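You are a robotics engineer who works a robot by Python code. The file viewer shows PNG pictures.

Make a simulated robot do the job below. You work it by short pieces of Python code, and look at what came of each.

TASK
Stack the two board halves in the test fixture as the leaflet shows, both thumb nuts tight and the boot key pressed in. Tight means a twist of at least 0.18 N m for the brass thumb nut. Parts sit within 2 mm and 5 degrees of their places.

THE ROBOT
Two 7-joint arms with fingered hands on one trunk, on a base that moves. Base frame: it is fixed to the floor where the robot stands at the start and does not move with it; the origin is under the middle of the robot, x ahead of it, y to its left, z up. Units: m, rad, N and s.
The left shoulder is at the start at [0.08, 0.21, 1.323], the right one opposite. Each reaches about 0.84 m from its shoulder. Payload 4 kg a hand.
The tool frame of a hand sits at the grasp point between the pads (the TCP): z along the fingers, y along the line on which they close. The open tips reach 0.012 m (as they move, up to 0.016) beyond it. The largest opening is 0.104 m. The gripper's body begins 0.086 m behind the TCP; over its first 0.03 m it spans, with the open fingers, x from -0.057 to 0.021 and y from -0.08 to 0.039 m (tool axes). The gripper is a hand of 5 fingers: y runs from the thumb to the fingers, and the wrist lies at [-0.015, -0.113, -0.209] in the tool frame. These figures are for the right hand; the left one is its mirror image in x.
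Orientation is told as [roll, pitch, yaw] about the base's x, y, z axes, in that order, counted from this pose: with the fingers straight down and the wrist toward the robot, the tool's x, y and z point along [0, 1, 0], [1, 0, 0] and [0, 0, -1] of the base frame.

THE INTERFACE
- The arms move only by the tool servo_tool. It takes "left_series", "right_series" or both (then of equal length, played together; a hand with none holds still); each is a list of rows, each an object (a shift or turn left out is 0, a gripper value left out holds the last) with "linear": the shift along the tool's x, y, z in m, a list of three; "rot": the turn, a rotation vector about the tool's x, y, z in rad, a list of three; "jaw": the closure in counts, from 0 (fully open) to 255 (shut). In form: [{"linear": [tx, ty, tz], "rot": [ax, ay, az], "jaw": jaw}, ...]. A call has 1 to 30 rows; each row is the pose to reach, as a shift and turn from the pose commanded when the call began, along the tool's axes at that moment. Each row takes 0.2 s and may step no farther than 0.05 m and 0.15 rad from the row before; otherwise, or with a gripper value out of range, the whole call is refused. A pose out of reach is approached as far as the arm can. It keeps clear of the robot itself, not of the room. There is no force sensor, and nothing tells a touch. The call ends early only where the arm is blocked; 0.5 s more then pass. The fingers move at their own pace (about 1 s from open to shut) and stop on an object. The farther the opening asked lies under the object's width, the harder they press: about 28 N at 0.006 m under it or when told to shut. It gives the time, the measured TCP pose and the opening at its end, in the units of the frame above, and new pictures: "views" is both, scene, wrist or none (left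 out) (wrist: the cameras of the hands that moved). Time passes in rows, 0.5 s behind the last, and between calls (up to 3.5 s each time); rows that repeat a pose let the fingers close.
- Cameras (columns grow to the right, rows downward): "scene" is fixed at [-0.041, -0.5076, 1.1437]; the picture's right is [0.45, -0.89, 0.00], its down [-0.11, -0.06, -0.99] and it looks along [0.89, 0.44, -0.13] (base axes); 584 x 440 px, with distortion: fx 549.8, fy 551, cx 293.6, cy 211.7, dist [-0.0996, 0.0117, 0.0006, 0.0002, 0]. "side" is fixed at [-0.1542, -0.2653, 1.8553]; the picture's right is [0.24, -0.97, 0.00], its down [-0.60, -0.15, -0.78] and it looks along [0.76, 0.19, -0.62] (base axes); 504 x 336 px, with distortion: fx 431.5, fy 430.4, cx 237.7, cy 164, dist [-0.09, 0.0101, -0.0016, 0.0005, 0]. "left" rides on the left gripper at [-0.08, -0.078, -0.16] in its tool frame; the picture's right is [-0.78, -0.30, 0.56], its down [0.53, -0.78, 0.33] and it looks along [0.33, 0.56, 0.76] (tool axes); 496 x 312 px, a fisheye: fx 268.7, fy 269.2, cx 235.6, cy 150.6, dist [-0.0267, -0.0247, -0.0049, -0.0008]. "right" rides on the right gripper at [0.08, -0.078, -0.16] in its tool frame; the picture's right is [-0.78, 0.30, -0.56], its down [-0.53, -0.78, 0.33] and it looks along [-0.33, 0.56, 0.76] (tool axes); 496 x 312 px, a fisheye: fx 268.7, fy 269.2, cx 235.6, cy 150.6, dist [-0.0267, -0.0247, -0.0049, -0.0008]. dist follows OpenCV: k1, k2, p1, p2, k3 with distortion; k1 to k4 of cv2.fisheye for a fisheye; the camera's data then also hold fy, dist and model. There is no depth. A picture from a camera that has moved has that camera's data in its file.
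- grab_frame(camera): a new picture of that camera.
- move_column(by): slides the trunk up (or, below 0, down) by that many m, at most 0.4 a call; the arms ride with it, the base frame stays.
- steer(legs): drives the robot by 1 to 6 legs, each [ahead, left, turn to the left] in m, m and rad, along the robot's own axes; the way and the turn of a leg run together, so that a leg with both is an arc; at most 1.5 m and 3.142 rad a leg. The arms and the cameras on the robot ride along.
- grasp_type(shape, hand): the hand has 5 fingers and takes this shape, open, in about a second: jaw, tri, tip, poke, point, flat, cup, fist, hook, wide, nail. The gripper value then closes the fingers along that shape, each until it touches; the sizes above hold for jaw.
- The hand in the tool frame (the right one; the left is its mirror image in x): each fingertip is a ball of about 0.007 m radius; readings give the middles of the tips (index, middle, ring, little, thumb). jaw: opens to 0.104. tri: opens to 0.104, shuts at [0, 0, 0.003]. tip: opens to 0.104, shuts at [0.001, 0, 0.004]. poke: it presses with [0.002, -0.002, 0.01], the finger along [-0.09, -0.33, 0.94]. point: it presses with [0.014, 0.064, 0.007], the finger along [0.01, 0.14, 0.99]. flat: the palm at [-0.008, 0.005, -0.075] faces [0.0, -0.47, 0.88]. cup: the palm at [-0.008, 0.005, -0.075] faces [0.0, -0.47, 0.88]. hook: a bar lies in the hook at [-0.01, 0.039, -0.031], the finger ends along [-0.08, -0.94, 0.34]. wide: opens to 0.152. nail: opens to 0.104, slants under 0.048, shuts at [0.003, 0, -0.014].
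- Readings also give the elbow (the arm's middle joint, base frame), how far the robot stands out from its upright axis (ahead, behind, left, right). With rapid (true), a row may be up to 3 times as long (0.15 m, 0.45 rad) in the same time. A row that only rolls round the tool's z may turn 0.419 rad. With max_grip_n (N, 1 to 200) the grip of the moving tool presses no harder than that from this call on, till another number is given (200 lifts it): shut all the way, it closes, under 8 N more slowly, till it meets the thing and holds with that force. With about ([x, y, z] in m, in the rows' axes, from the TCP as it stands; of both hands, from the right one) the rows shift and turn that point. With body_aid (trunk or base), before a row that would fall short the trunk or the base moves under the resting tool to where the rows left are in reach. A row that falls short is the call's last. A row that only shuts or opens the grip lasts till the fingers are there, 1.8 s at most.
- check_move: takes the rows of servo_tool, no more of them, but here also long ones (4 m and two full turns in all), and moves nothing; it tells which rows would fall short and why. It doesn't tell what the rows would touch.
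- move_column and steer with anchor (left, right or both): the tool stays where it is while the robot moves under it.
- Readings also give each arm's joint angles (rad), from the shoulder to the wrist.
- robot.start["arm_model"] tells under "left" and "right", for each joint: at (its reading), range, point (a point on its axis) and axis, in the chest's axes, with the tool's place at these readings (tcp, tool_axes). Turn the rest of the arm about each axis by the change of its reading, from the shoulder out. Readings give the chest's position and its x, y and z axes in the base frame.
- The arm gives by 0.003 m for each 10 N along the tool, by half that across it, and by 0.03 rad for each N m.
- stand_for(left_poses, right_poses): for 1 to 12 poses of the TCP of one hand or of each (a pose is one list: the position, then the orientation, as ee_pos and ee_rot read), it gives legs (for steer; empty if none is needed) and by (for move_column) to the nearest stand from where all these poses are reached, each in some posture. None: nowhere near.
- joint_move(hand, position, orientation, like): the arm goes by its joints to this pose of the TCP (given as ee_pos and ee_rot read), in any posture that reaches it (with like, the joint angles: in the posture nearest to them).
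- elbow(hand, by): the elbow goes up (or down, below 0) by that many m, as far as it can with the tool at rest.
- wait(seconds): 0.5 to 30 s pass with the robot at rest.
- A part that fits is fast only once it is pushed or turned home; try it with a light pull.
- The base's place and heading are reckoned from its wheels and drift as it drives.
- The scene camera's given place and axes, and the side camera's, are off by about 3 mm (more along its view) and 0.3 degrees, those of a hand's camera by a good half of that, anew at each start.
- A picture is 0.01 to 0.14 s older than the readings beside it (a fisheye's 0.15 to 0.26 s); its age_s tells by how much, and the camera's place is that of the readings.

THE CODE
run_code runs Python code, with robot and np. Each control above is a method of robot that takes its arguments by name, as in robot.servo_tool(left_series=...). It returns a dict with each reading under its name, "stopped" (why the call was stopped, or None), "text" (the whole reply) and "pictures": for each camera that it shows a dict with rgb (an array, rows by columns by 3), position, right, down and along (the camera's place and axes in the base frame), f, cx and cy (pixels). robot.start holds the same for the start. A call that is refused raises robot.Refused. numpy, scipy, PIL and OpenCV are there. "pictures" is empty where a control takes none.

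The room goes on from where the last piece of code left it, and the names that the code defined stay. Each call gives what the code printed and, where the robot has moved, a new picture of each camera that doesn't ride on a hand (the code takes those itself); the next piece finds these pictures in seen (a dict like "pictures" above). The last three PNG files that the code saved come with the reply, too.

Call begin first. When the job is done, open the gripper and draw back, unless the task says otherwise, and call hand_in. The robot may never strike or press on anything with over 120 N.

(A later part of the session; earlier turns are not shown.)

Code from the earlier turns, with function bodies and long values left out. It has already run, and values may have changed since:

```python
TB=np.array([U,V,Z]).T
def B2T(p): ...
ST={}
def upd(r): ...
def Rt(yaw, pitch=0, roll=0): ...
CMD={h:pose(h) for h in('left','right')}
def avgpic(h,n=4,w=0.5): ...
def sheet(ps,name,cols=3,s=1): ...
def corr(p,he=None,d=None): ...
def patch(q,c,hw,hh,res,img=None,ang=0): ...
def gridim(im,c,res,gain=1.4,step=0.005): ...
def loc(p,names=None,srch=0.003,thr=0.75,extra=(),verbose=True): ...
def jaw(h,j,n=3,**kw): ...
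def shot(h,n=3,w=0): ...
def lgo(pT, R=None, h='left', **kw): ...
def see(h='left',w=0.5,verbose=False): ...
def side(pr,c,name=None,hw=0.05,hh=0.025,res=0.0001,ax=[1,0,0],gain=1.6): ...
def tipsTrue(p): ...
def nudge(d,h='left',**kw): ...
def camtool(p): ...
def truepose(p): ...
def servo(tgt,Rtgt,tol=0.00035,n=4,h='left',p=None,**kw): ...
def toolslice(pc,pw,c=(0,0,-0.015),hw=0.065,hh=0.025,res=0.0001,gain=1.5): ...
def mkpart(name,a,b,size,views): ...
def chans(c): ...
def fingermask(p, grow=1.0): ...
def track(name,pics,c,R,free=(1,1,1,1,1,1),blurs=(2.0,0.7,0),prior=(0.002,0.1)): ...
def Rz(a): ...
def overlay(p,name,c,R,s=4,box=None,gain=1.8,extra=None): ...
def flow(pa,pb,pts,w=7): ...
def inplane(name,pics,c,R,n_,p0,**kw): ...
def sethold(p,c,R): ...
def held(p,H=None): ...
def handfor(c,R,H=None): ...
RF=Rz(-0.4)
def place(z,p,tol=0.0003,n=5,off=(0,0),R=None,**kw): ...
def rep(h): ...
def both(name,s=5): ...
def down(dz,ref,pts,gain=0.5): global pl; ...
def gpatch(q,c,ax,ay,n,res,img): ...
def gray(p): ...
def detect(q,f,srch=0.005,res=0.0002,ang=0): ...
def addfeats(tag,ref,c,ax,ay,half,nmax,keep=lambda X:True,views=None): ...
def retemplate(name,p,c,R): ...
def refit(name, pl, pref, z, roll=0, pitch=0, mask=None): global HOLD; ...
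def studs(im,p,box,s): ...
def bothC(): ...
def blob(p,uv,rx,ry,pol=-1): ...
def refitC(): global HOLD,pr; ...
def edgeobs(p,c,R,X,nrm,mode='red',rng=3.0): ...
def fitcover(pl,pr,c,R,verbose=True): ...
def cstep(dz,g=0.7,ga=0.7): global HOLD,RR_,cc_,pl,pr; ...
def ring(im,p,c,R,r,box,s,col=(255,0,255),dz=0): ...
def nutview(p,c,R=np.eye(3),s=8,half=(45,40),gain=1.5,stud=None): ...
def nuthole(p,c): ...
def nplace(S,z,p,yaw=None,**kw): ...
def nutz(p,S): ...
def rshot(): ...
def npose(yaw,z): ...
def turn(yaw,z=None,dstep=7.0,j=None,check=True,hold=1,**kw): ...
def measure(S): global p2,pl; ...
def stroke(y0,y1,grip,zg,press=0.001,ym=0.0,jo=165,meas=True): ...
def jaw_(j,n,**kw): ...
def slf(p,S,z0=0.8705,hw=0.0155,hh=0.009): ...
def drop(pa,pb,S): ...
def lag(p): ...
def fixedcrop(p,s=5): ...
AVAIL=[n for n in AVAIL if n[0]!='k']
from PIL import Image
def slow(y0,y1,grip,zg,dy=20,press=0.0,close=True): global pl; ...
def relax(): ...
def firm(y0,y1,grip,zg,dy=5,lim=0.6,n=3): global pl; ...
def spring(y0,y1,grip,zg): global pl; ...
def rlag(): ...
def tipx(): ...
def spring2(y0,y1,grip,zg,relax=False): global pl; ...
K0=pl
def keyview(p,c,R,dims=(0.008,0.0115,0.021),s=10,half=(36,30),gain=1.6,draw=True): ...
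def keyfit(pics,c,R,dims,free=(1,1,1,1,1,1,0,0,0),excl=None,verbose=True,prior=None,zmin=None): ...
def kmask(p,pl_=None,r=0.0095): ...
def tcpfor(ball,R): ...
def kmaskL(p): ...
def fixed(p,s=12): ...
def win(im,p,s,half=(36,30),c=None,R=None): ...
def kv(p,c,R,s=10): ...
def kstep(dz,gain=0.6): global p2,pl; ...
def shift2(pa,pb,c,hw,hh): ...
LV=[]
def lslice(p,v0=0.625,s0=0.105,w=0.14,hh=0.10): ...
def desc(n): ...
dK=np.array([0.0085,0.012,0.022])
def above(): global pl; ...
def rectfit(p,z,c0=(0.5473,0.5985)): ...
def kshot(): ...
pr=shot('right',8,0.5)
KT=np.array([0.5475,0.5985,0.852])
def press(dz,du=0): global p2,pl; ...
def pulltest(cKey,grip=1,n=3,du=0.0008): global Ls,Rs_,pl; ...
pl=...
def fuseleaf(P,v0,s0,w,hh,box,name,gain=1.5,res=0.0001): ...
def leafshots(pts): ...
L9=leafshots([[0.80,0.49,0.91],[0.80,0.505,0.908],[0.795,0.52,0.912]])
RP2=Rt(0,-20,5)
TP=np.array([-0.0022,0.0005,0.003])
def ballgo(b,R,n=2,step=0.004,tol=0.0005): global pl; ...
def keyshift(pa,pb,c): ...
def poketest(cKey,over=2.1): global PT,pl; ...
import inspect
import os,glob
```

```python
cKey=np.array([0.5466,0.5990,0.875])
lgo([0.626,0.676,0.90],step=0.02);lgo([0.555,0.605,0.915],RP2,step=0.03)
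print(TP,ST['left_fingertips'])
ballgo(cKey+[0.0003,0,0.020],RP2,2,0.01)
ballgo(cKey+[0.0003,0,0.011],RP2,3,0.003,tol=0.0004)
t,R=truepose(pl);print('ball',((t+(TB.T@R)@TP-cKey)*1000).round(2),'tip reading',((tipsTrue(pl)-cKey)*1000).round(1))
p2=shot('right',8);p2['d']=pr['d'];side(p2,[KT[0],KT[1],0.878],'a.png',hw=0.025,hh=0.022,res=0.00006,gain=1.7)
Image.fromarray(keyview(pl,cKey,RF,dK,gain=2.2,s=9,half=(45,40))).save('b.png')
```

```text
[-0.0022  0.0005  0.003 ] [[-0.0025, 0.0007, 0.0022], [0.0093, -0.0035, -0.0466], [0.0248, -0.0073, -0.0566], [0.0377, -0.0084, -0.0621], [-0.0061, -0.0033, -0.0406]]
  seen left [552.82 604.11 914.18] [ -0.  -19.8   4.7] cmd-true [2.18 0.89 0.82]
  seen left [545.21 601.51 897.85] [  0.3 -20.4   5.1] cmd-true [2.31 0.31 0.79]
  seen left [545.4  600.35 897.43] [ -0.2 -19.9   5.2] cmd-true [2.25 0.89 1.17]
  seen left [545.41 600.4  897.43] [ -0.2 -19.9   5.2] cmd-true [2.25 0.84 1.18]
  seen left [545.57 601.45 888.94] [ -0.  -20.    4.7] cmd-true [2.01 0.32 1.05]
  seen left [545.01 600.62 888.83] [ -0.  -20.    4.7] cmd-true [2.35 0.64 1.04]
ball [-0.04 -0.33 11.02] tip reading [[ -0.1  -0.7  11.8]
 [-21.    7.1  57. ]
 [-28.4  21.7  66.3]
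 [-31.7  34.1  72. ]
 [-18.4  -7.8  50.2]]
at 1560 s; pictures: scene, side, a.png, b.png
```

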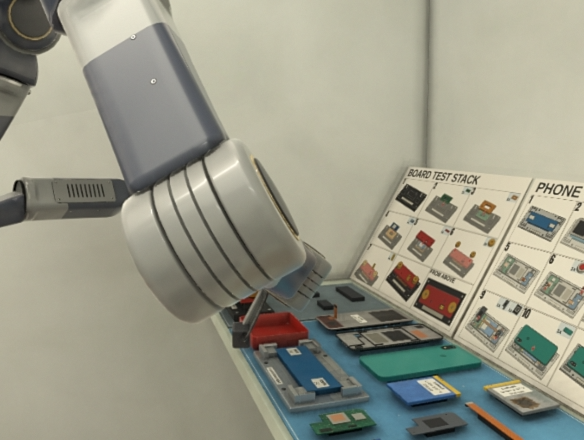

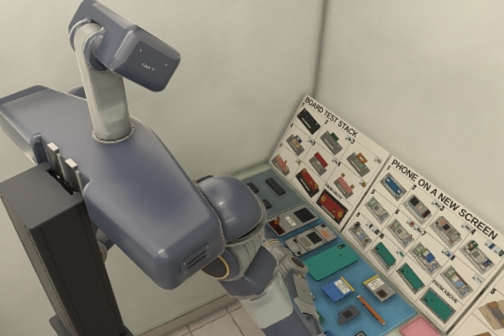

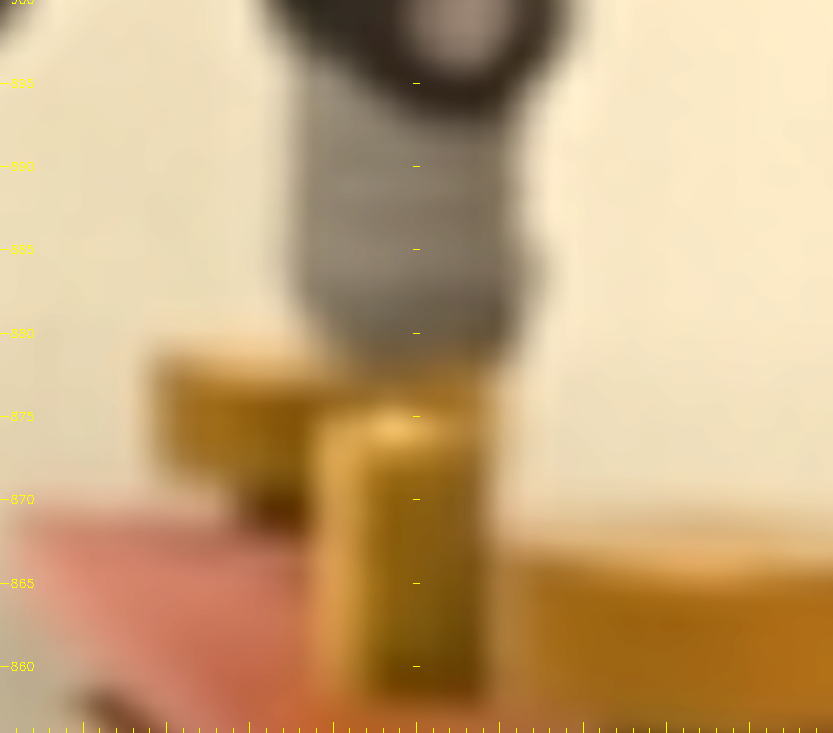

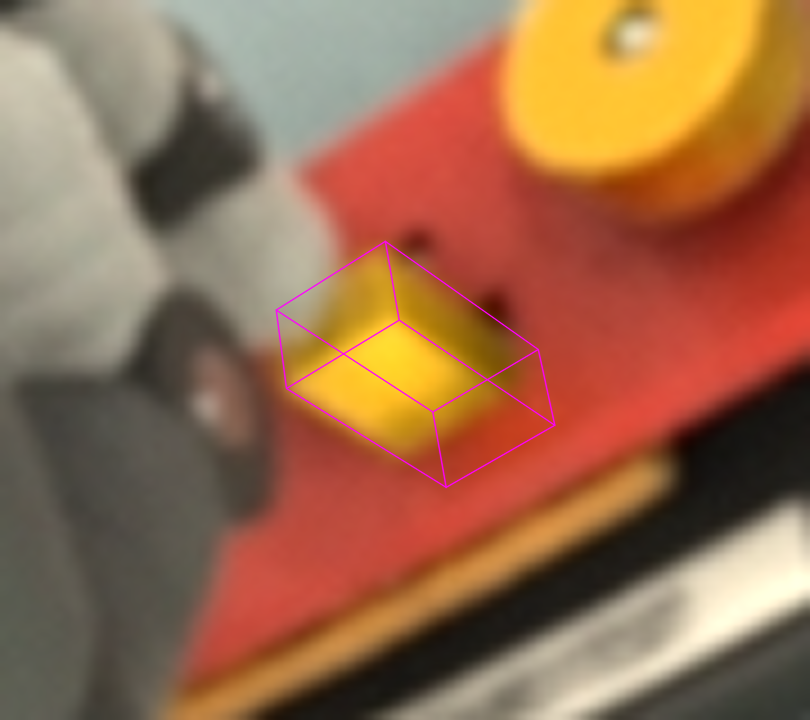

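```python
z_off=B2T(CMD['left'][0])[2]-truepose(pl)[0][2];print(z_off)
ims=[side(p2,[KT[0],KT[1],0.873],hw=0.014,hh=0.018,res=0.00006,gain=1.6)];PL=[(pl,p2)]
for dz in [2.5,1.5,1.5,1.5,1.5,1.5,1.5]:
    g,T=press(dz)
    if g>0.0055: break
sheet(ims,'a.png',4,1)
sheet([keyview(p,cKey,RF,dK,gain=2.2,s=7,half=(32,30)) for p,q in PL],'b.png',4,1)
```

```text
0.0010422978391525506
cmd 887.4 tcp [544.7 599.9 886.7] tip [546.2 597.6 884.7] give 0.4 mm ~ 1 N [-0.0025, 0.0007, 0.0022] chest [0.0011, -0.0009, 1.0]
cmd 885.9 tcp [544.8 600.4 885.2] tip [546.3 598.  883.2] give 0.4 mm ~ 1 N [-0.0025, 0.0007, 0.0022] chest [0.0011, -0.0009, 1.0]
cmd 884.4 tcp [544.6 599.9 884.1] tip [545.4 598.7 880.5] give 0.8 mm ~ 3 N [-0.0015, -0.0005, 0.0036] chest [0.001, -0.0009, 1.0]
cmd 882.9 tcp [545.  600.4 883.4] tip [547.5 598.5 881.1] give 1.6 mm ~ 5 N [-0.0022, 0.0015, 0.0028] chest [0.0006, -0.001, 1.0]
cmd 881.4 tcp [545.5 600.2 883.2] tip [547.9 598.2 881. ] give 2.9 mm ~ 10 N [-0.0022, 0.0015, 0.0028] chest [0.0005, -0.0009, 1.0]
cmd 879.9 tcp [546.  600.3 882.4] tip [548.4 598.3 880.1] give 3.5 mm ~ 12 N [-0.0022, 0.0015, 0.0028] chest [0.0003, -0.0009, 1.0]
cmd 878.4 tcp [546.6 600.3 882.3] tip [549.1 598.4 880. ] give 5.0 mm ~ 17 N [-0.0022, 0.0015, 0.0028] chest [0.0003, -0.0009, 1.0]
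at 1569 s; pictures: scene, side, a.png, b.png
```

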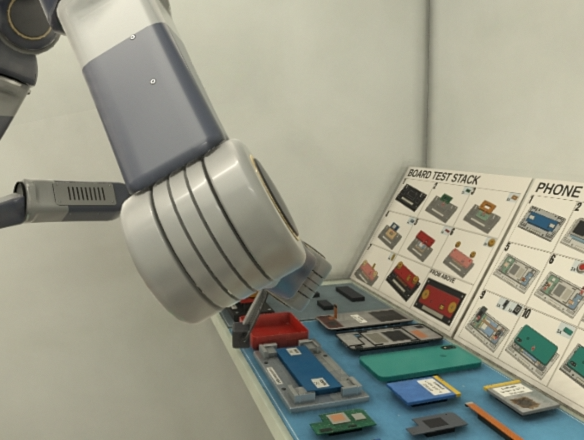

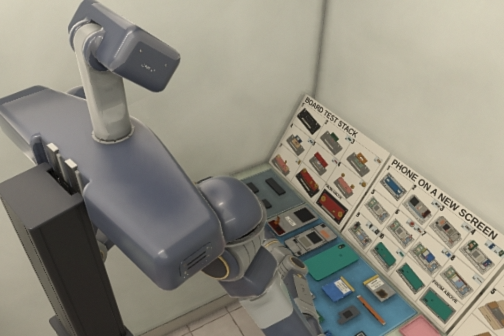

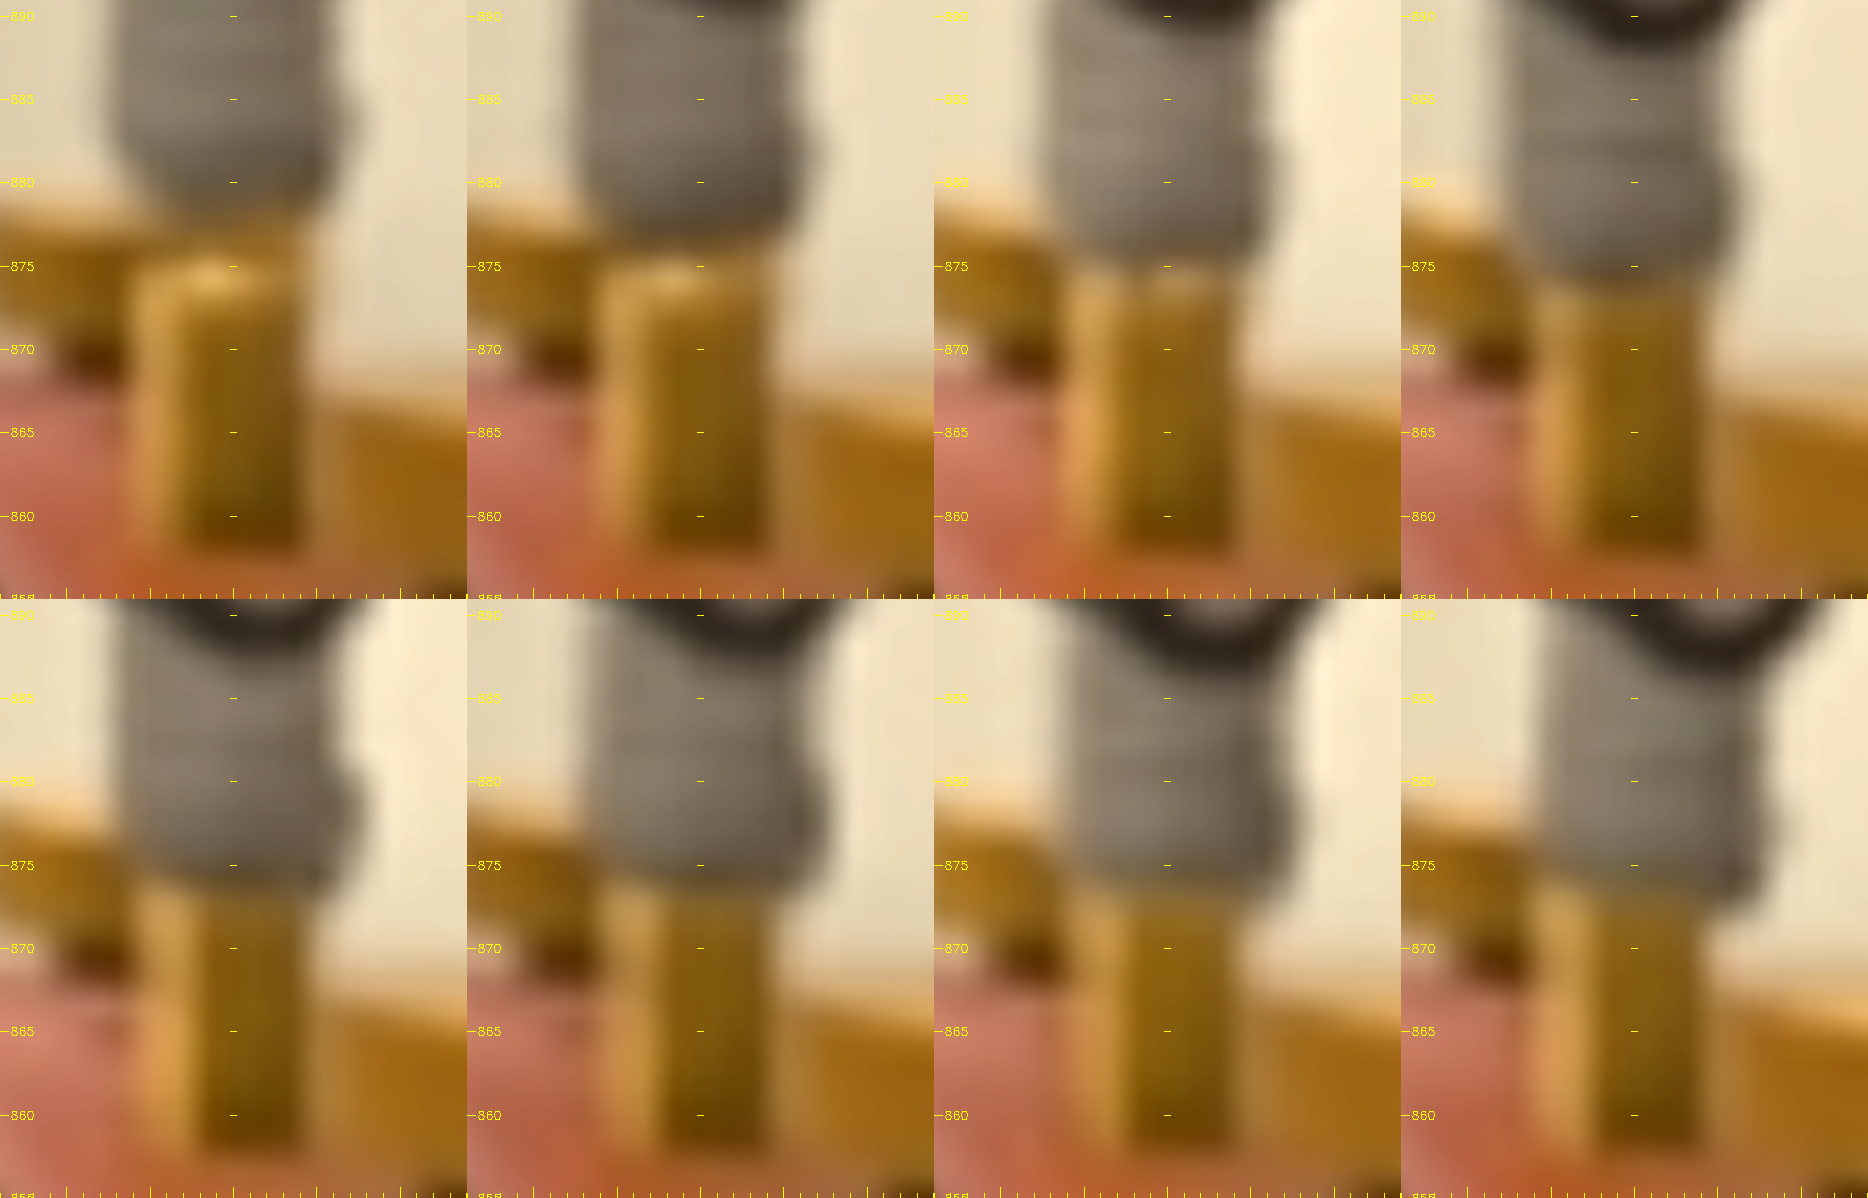

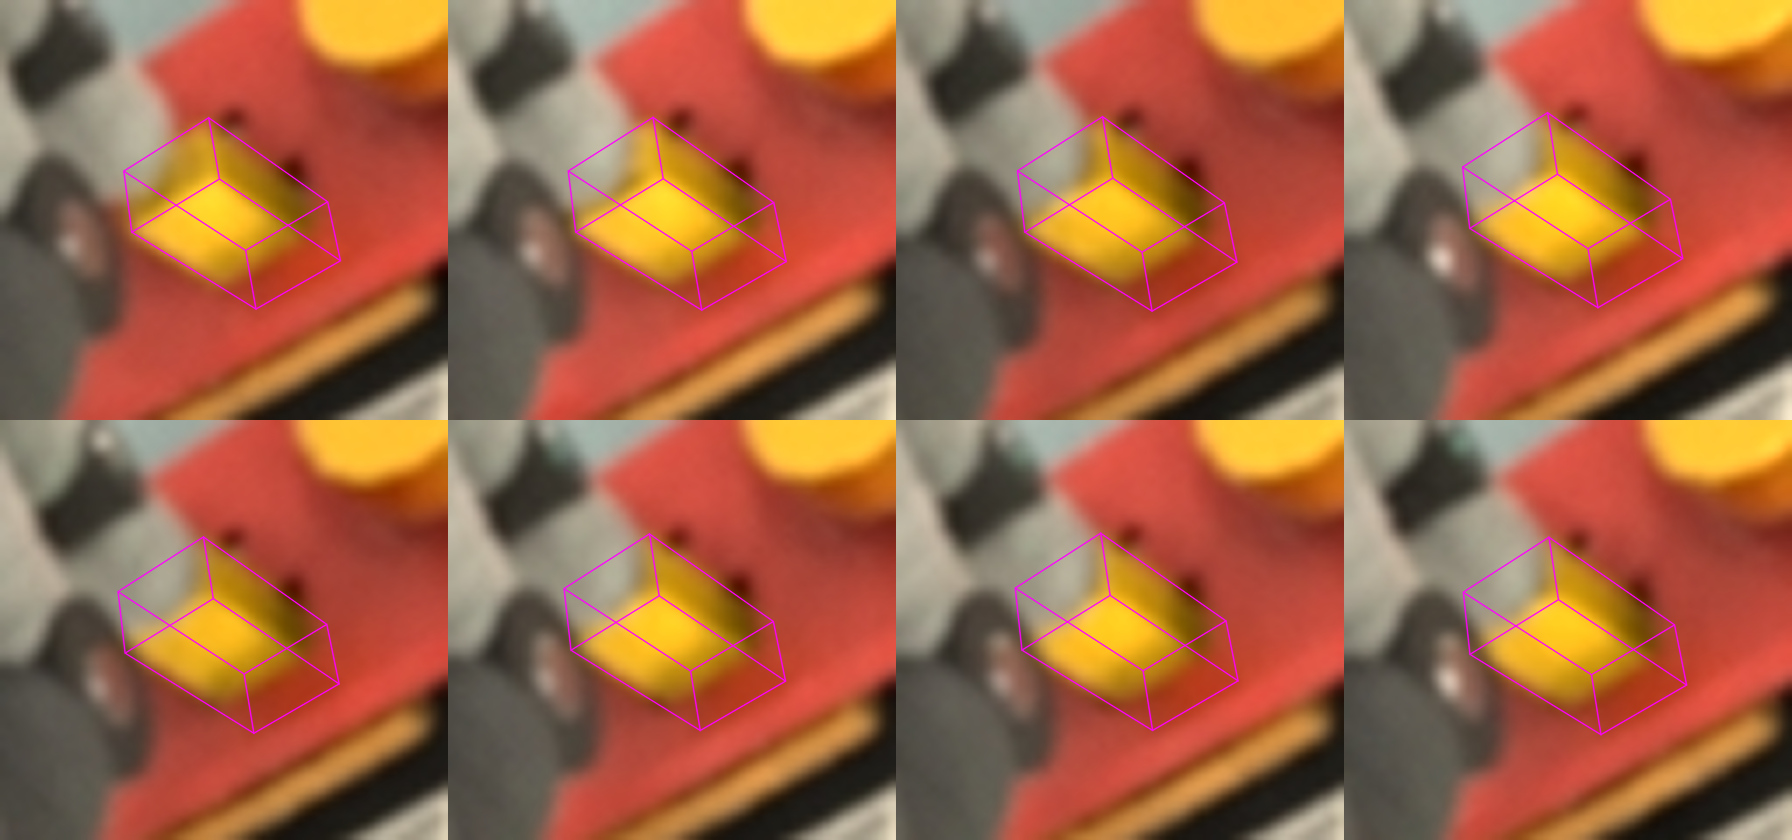

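```python
upd(robot.wait(seconds=1.0))
nudge([0,0,12],step=0.003);pl=shot('left',6,0.5);loc(pl,AVAIL,verbose=False,srch=0.004);p2=shot('right',8);p2['d']=pr['d']
print(keyshift(PL[0][0],pl,cKey))
a=[side(q,[KT[0],KT[1],0.870],hw=0.014,hh=0.016,res=0.00006,gain=1.6) for q in (PL[0][1],p2)]
nudge([0,0,15],step=0.005)
im=above();Image.fromarray(im).save('a.png');KW8=pl
p2=shot('right',8);p2['d']=pr['d'];a.append(side(p2,[KT[0],KT[1],0.870],hw=0.014,hh=0.016,res=0.00006,gain=1.6))
sheet(a,'b.png',3,1)
```

```text
[ 0.1302 -0.0751  0.9929]
[0.5462 0.5994 1.018 ]
  top face at u 547.15 v 599.06 yaw -1.02 size 8.51 x 12.22
at 1578 s; pictures: scene, side, a.png, b.png
```

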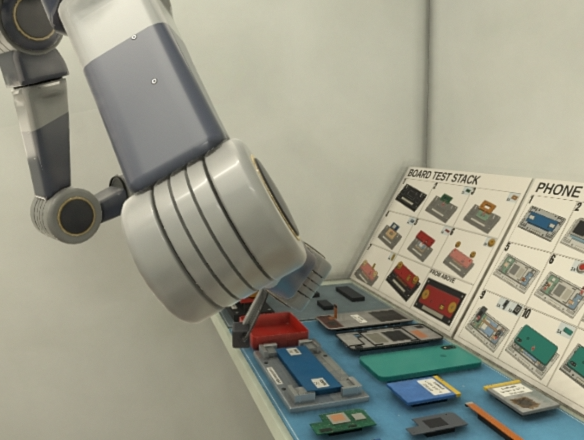

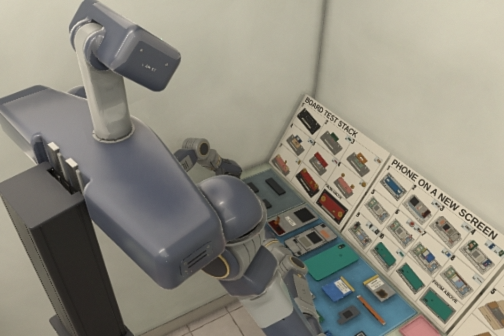

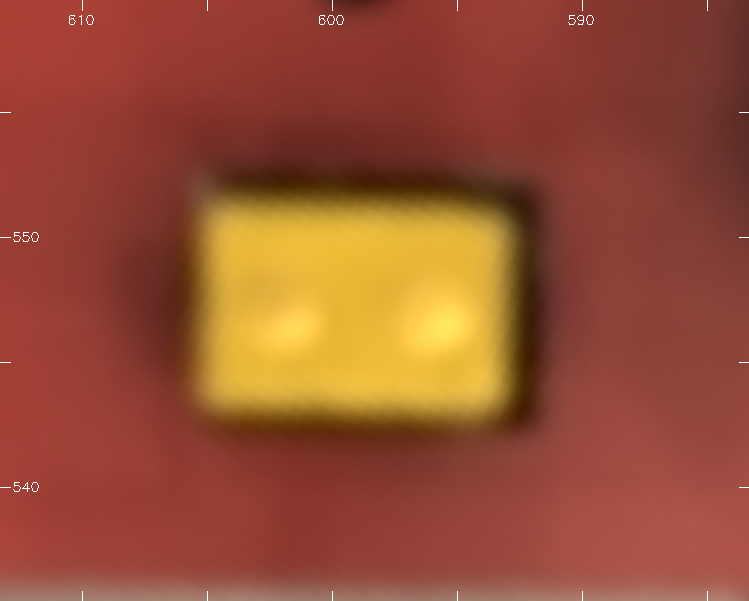

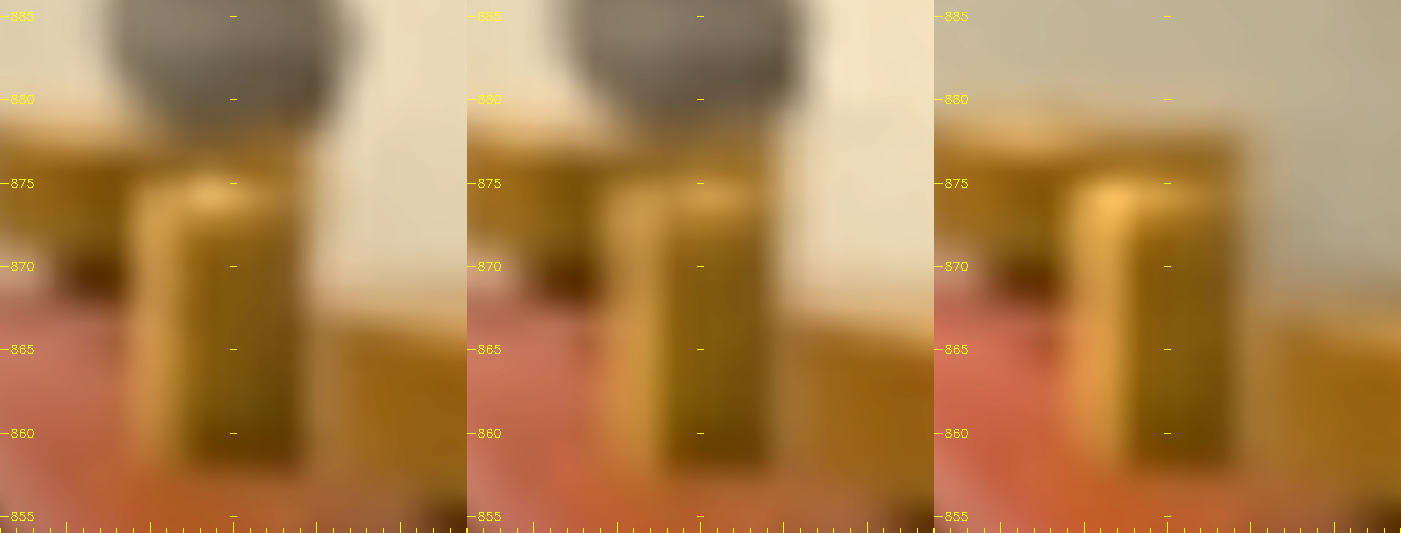

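```python
cKey=np.array([0.54715,0.59906,0.875])
lgo([0.626,0.676,0.90],step=0.02);lgo([0.563,0.605,0.915],RP2,step=0.03)
poketest(cKey,over=1.1)
```

```text
seen left [560.37 604.83 914.24] [  0.4 -19.8   4.6] cmd-true [2.63 0.17 0.76]
  seen left [560.32 600.28 896.11] [ -0.3 -20.4   4.9] cmd-true [2.9  0.88 0.47]
  seen left [560.36 600.37 896.3 ] [ -0.3 -20.4   4.9] cmd-true [2.87 0.79 0.29]
  seen left [561.03 601.27 875.24] [  0.2 -19.8   5.1] cmd-true [2.43 0.51 0.86]
  seen left [560.75 600.59 875.63] [ -0.3 -19.8   5.1] cmd-true [2.27 0.92 1.05]
gap 2.7 (tip reading 2.2) key moved [-0.46  0.27  1.  ]
gap 2.7 (tip reading 2.2) key moved [-0.52  0.21  1.  ]
gap 1.3 (tip reading 0.8) key moved [0.18 0.68 0.99]
gap -0.1 (tip reading -3.2) key moved [-3.08  0.13  1.  ]
at 1594 s; pictures: scene, side, a.png
```

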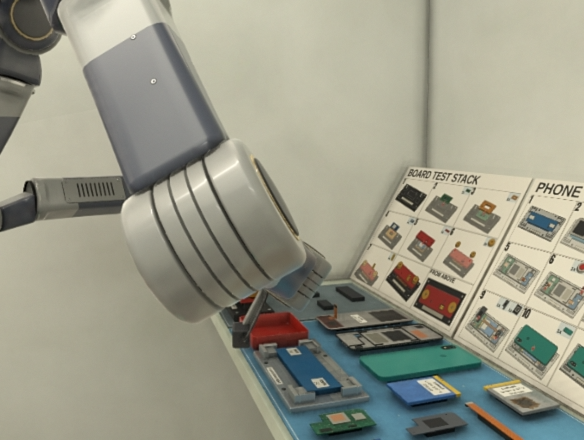

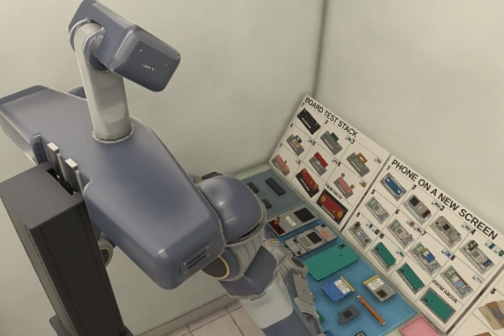

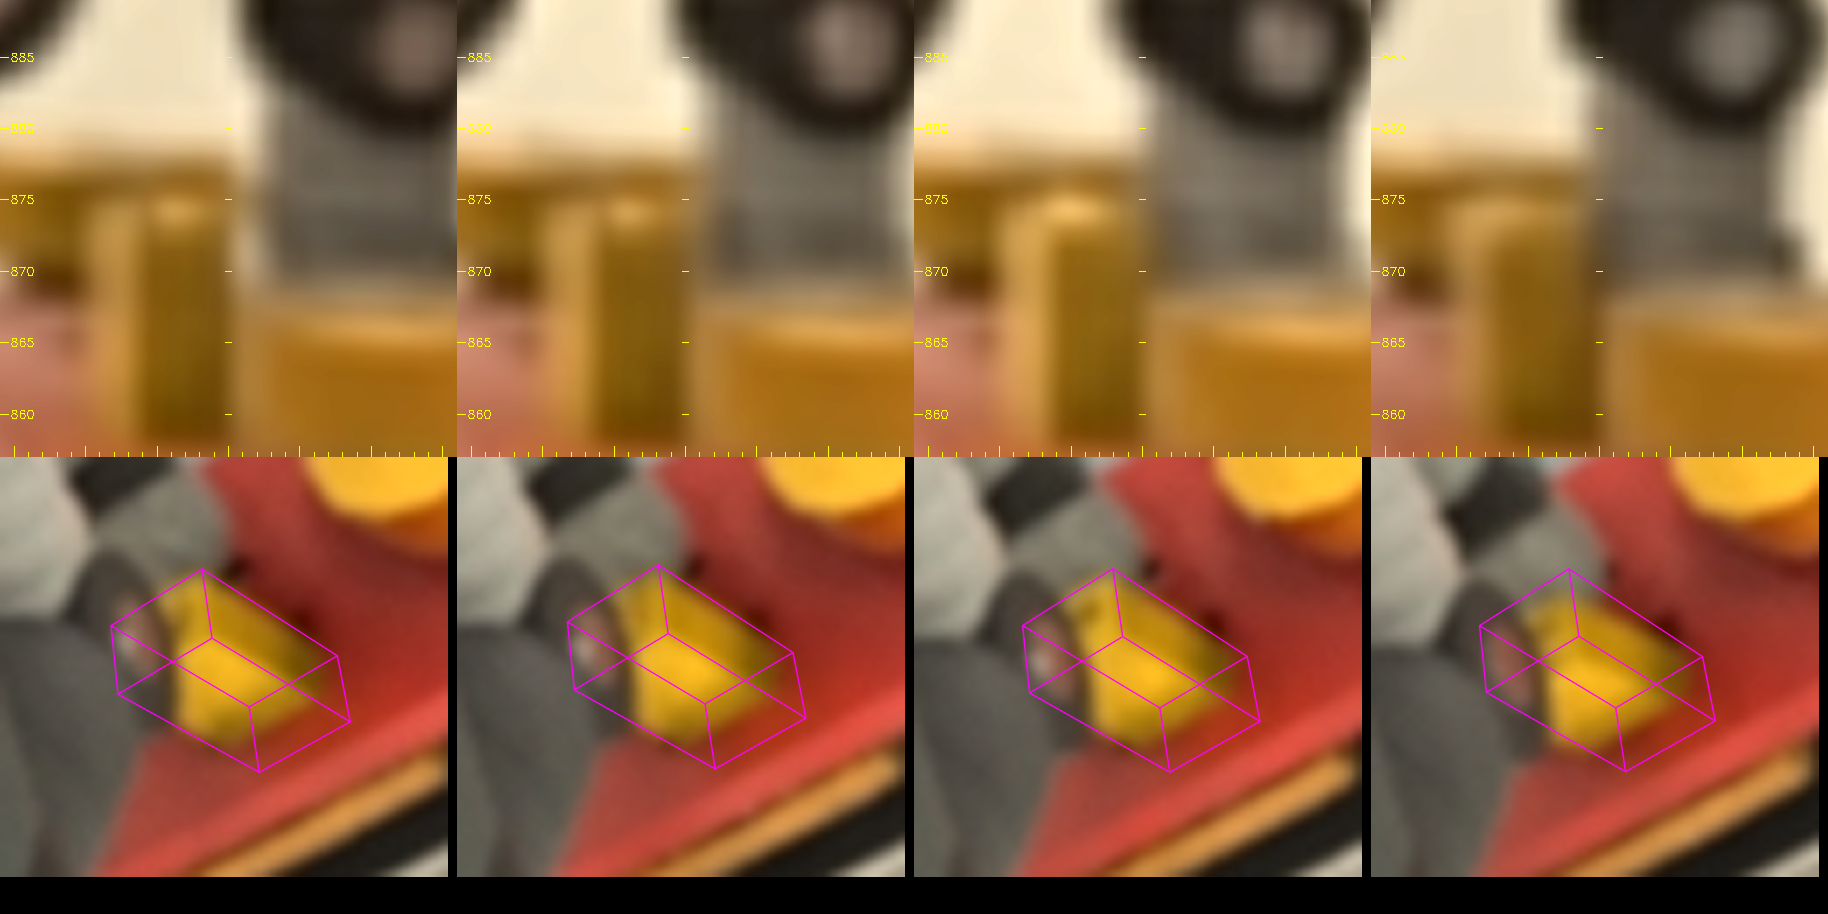

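```python
nudge([0,0,15],step=0.005)
im=above();Image.fromarray(im).save('a.png');KW9=pl
p2=shot('right',8);p2['d']=pr['d'];side(p2,[KT[0],KT[1],0.870],'b.png',hw=0.014,hh=0.016,res=0.00006,gain=1.6)
print(CMD['left'][2],ST['left_fingertips'],ST['left_finger_gap'])
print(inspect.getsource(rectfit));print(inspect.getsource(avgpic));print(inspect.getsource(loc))
```

```text
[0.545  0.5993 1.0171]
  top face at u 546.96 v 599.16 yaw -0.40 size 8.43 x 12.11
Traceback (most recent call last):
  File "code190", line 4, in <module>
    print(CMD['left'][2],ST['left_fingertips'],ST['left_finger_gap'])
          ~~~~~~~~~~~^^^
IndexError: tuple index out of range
at 1600 s; pictures: scene, side, a.png, b.png
```

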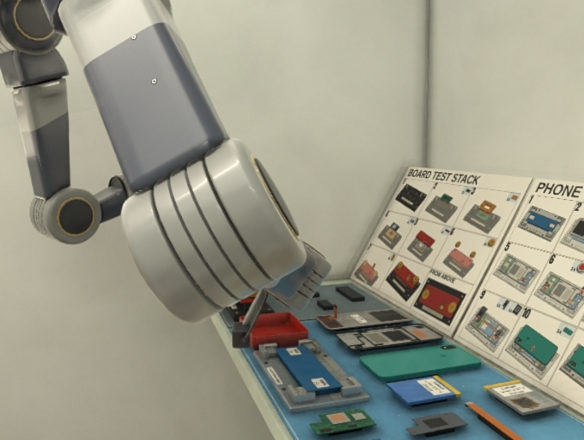

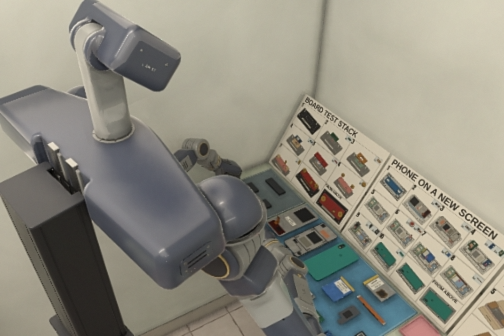

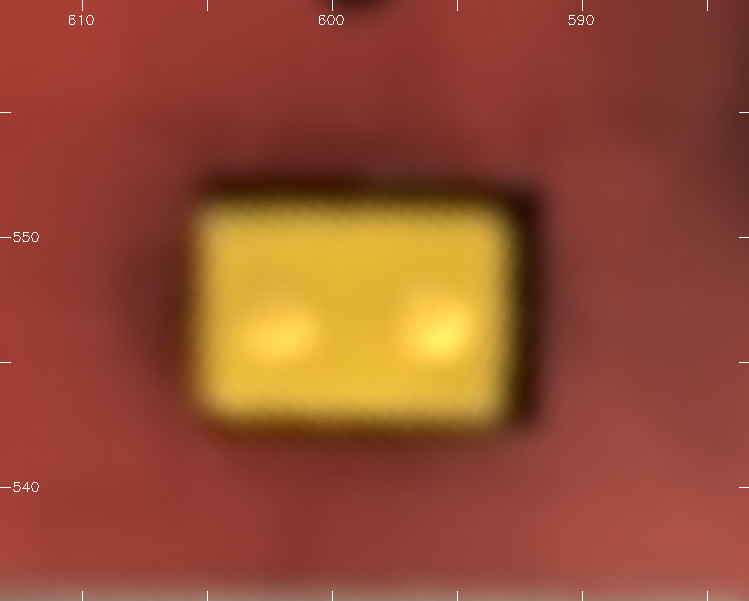

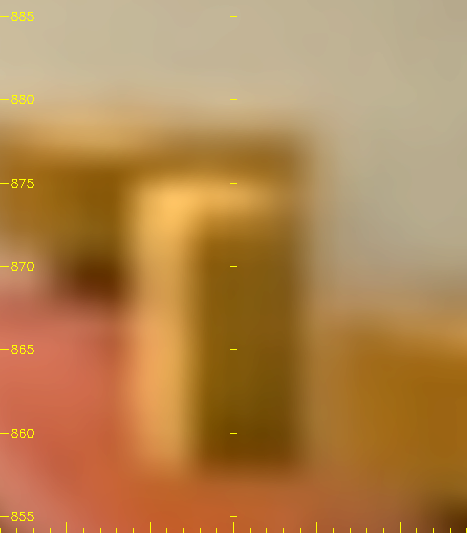

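```python
for nm in ['KW2','KW3','KW4','KW5','KW6','KW7','KW8','KW9']:
    print(nm,end=' ')
    try: rectfit(globals()[nm],0.875)
    except Exception as e: print(e)
ims=[gridim(patch(corr(globals()[nm]),[0.5475,0.5983,0.860],0.013,0.011,0.00006),[0.5475,0.5983,0.860],0.00006,gain=1.8) for nm in ['KW','KW2','KW3','KW4','KW5','KW6','KW7','KW9']]
sheet(ims,'a.png',4,1)
Image.fromarray(K0['rgb'].astype(np.uint8)).resize((1488,936),Image.BICUBIC).save('b.png')
Image.open('parts.png').save('c.png')
```

```text
KW2   top face at u 547.22 v 598.64 yaw -3.47 size 8.41 x 12.10
KW3   top face at u 547.02 v 598.54 yaw -0.83 size 8.47 x 12.10
KW4   top face at u 547.15 v 599.15 yaw -1.35 size 8.41 x 12.18
KW5   top face at u 547.16 v 598.64 yaw -1.57 size 8.47 x 12.16
KW6   top face at u 547.40 v 598.86 yaw -1.64 size 8.44 x 12.16
KW7   top face at u 547.38 v 599.13 yaw -4.07 size 8.42 x 12.04
KW8   top face at u 547.15 v 599.06 yaw -1.02 size 8.51 x 12.22
KW9   top face at u 546.96 v 599.16 yaw -0.40 size 8.43 x 12.11
at 1600 s; pictures: a.png, b.png, c.png
```

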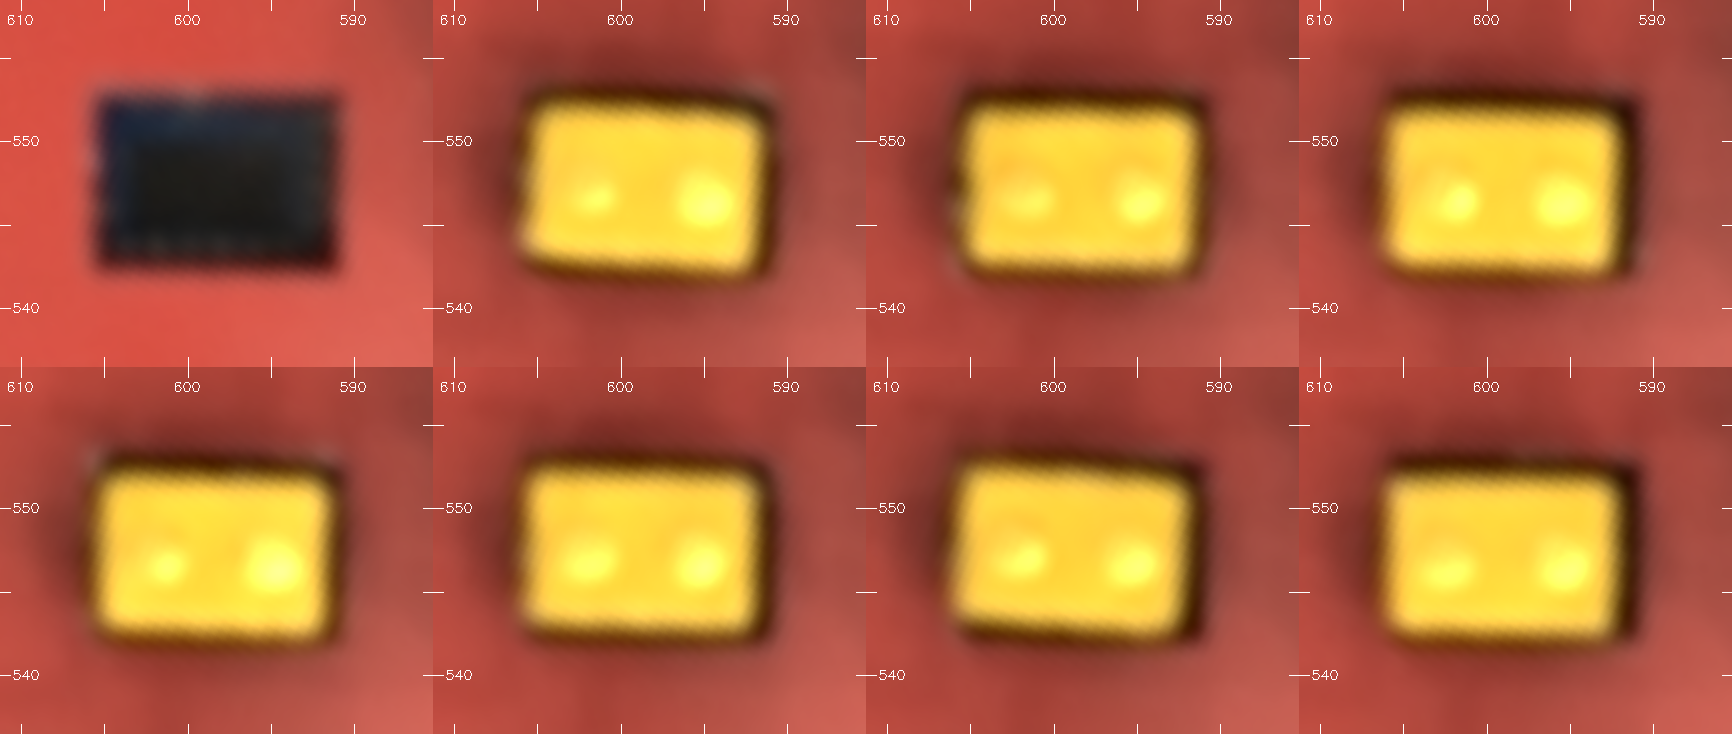

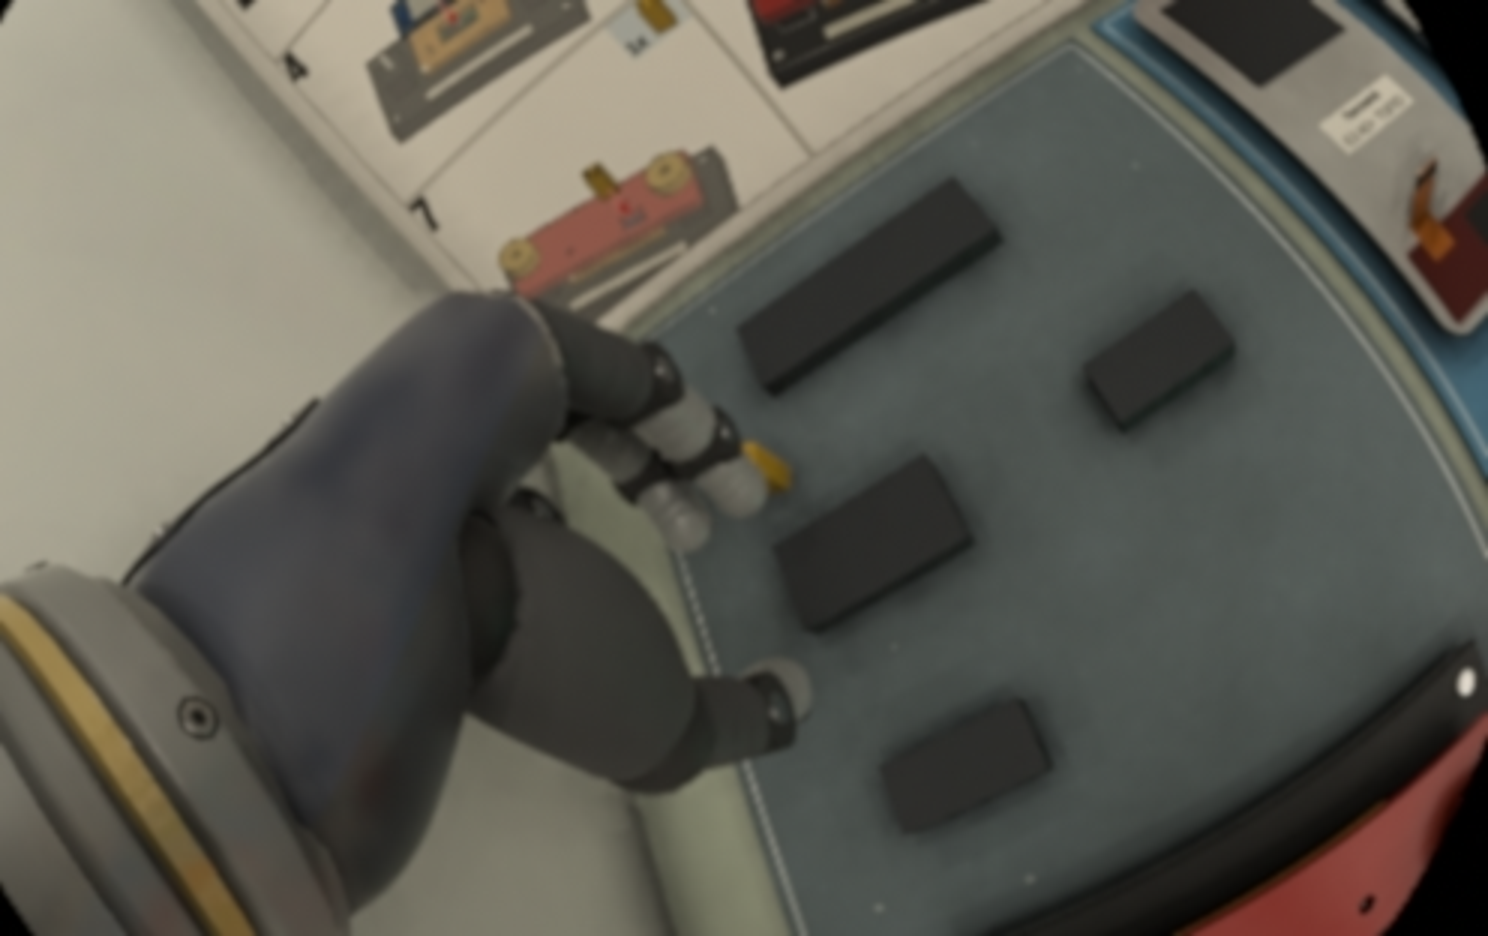

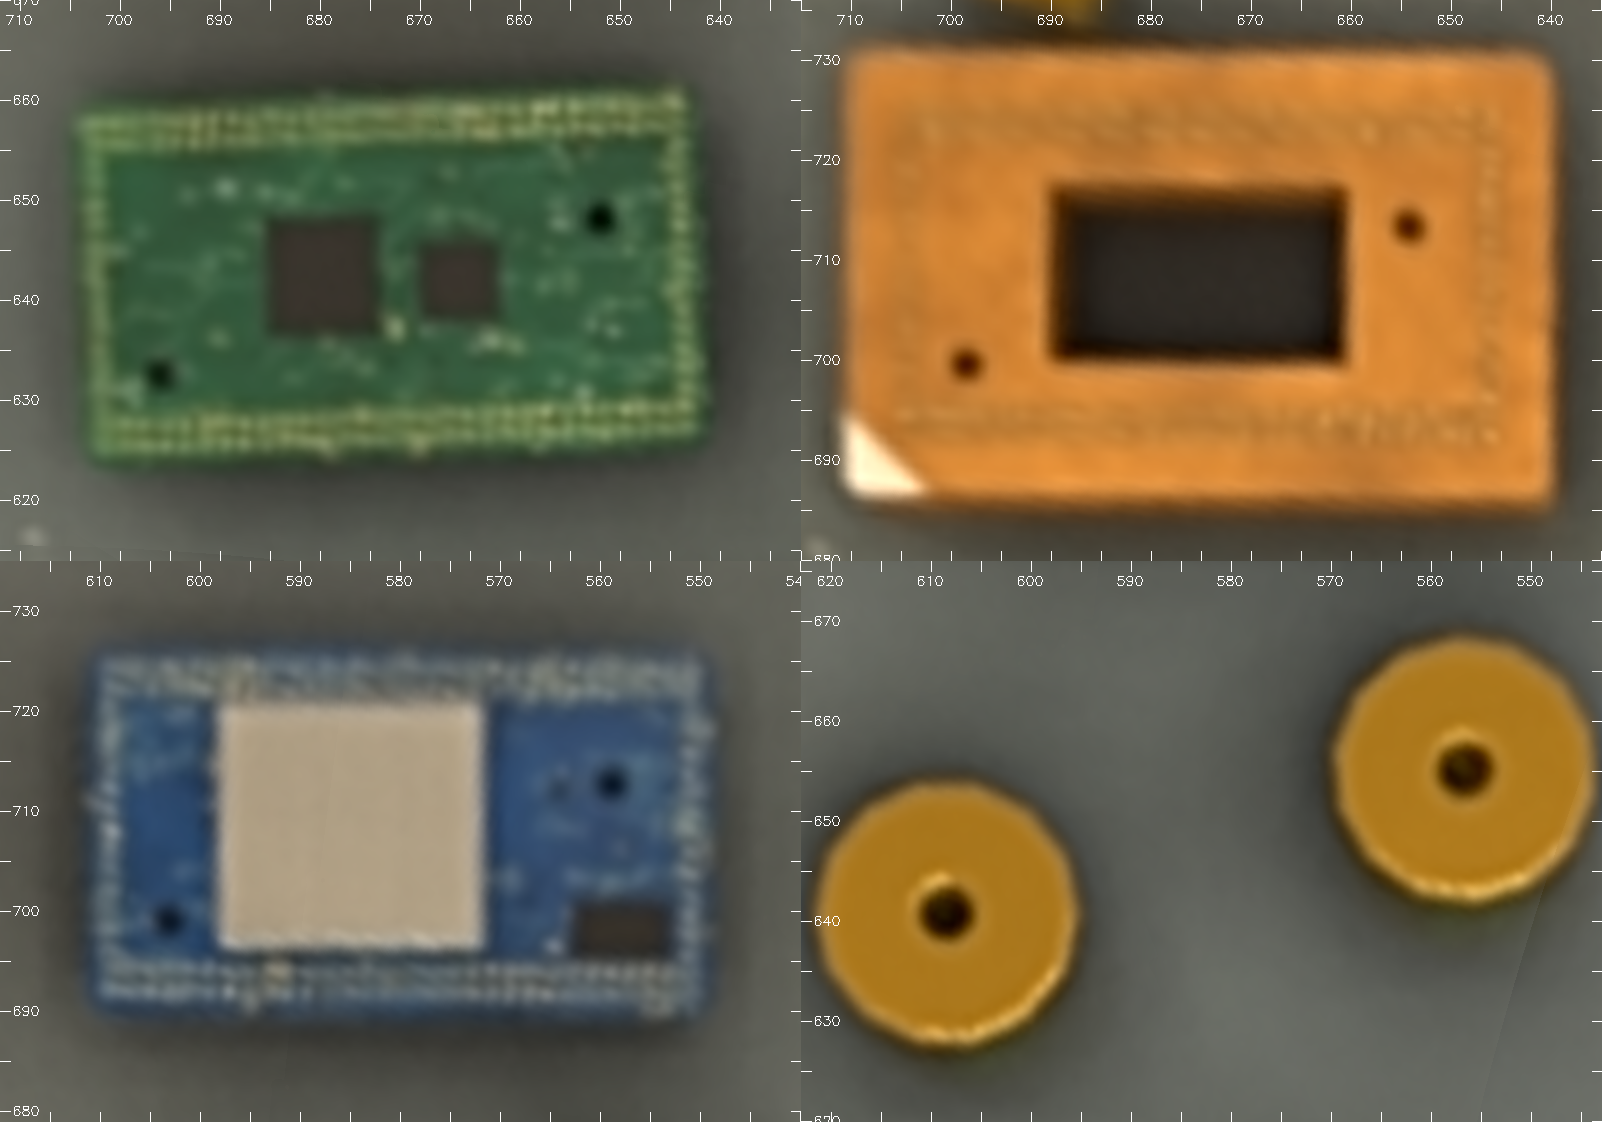

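```python
def fingerprobe(cKey,off=0.0065):
    global pl,FP
    RG_=Rt(-1,-2,0)
    lgo([0.626,0.676,0.90],step=0.02);lgo([0.550,0.605,0.935],RG_,step=0.03)
    if ST['left_shape']!='tip': upd(robot.grasp_type(shape='tip',hand='left'))
    jaw('left',180,5,max_grip_n=1)
    pl=see();pl=servo(tcpfor(cKey+[-off,0,0.016],RG_),RG_,p=pl,n=2,tol=0.0006,step=0.01)
    print('tips',((tipsTrue(pl)[[0,1,4]]-cKey)*1000).round(1).tolist())
    assert tipsTrue(pl)[0][0]-cKey[0]-0.007-0.00425>0.002
    pl=servo(tcpfor(cKey+[-off,0,-0.003],RG_),RG_,p=pl,n=2,tol=0.0006,step=0.003)
    pl=shot('left',5,0.5);loc(pl,AVAIL,verbose=False,srch=0.004);p2=shot('right',6);p2['d']=pr['d'];FP=[(pl,p2)]
    print('tips',((tipsTrue(pl)[[0,1,4]]-cKey)*1000).round(1).tolist())
def fpclose(cKey,js=(255,)):
    global pl
    for j in js:
        jaw('left',j,6,max_grip_n=1);pl=shot('left',5,0.5);loc(pl,AVAIL,verbose=False,srch=0.004);p2=shot('right',6);p2['d']=pr['d'];FP.append((pl,p2))
        print(j,'index gap %.1f'%((tipsTrue(pl)[0][0]-cKey[0]-0.007-0.00425)*1000),'tips',((tipsTrue(pl)[[0,1,4]]-cKey)*1000).round(1).tolist(),'key',keyshift(FP[0][0],pl,cKey).round(2))
def fpshow(cKey):
    n=len(FP);sheet([side(q,[KT[0],KT[1],0.872],hw=0.016,hh=0.016,res=0.00007,gain=1.7) for p,q in FP[-4:]]+[keyview(p,cKey,RF,dK,gain=2.2,s=7,half=(32,30)) for p,q in FP[-4:]],'a.png',min(n,4),1)
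cKey=np.array([0.5470,0.5991,0.875])
fingerprobe(cKey);fpshow(cKey)
```

```text
left jaw 180 gap 0.0295 [[0.0006, 0.023, 0.0045], [0.0093, -0.0035, -0.0466], [0.0252, -0.0071, -0.0549], [0.0377, -0.0084, -0.0621], [-0.0001, -0.0243, 0.0032]]
  seen left [546.89 605.3  934.39] [-0.8 -2.  -0.4] cmd-true [ 3.11 -0.3   0.61]
  seen left [540.52 598.9  893.75] [-0.8 -1.9  0.1] cmd-true [3.28 0.1  1.36]
  seen left [540.99 598.96 894.53] [-1.4 -1.9  0. ] cmd-true [2.97 0.43 1.35]
tips [[17.1, -0.1, 15.8], [-10.8, 9.3, 66.0], [-30.2, 0.3, 15.5]]
  seen left [540.46 598.29 875.79] [-0.9 -2.3 -0.1] cmd-true [3.2  1.44 1.06]
  seen left [540.85 599.78 875.24] [-0.9 -2.3 -0.2] cmd-true [3.02 0.96 1.33]
tips [[17.0, 0.8, -3.4], [-11.4, 10.1, 46.6], [-30.4, 0.8, -4.0]]
at 1613 s; pictures: scene, side, a.png
```

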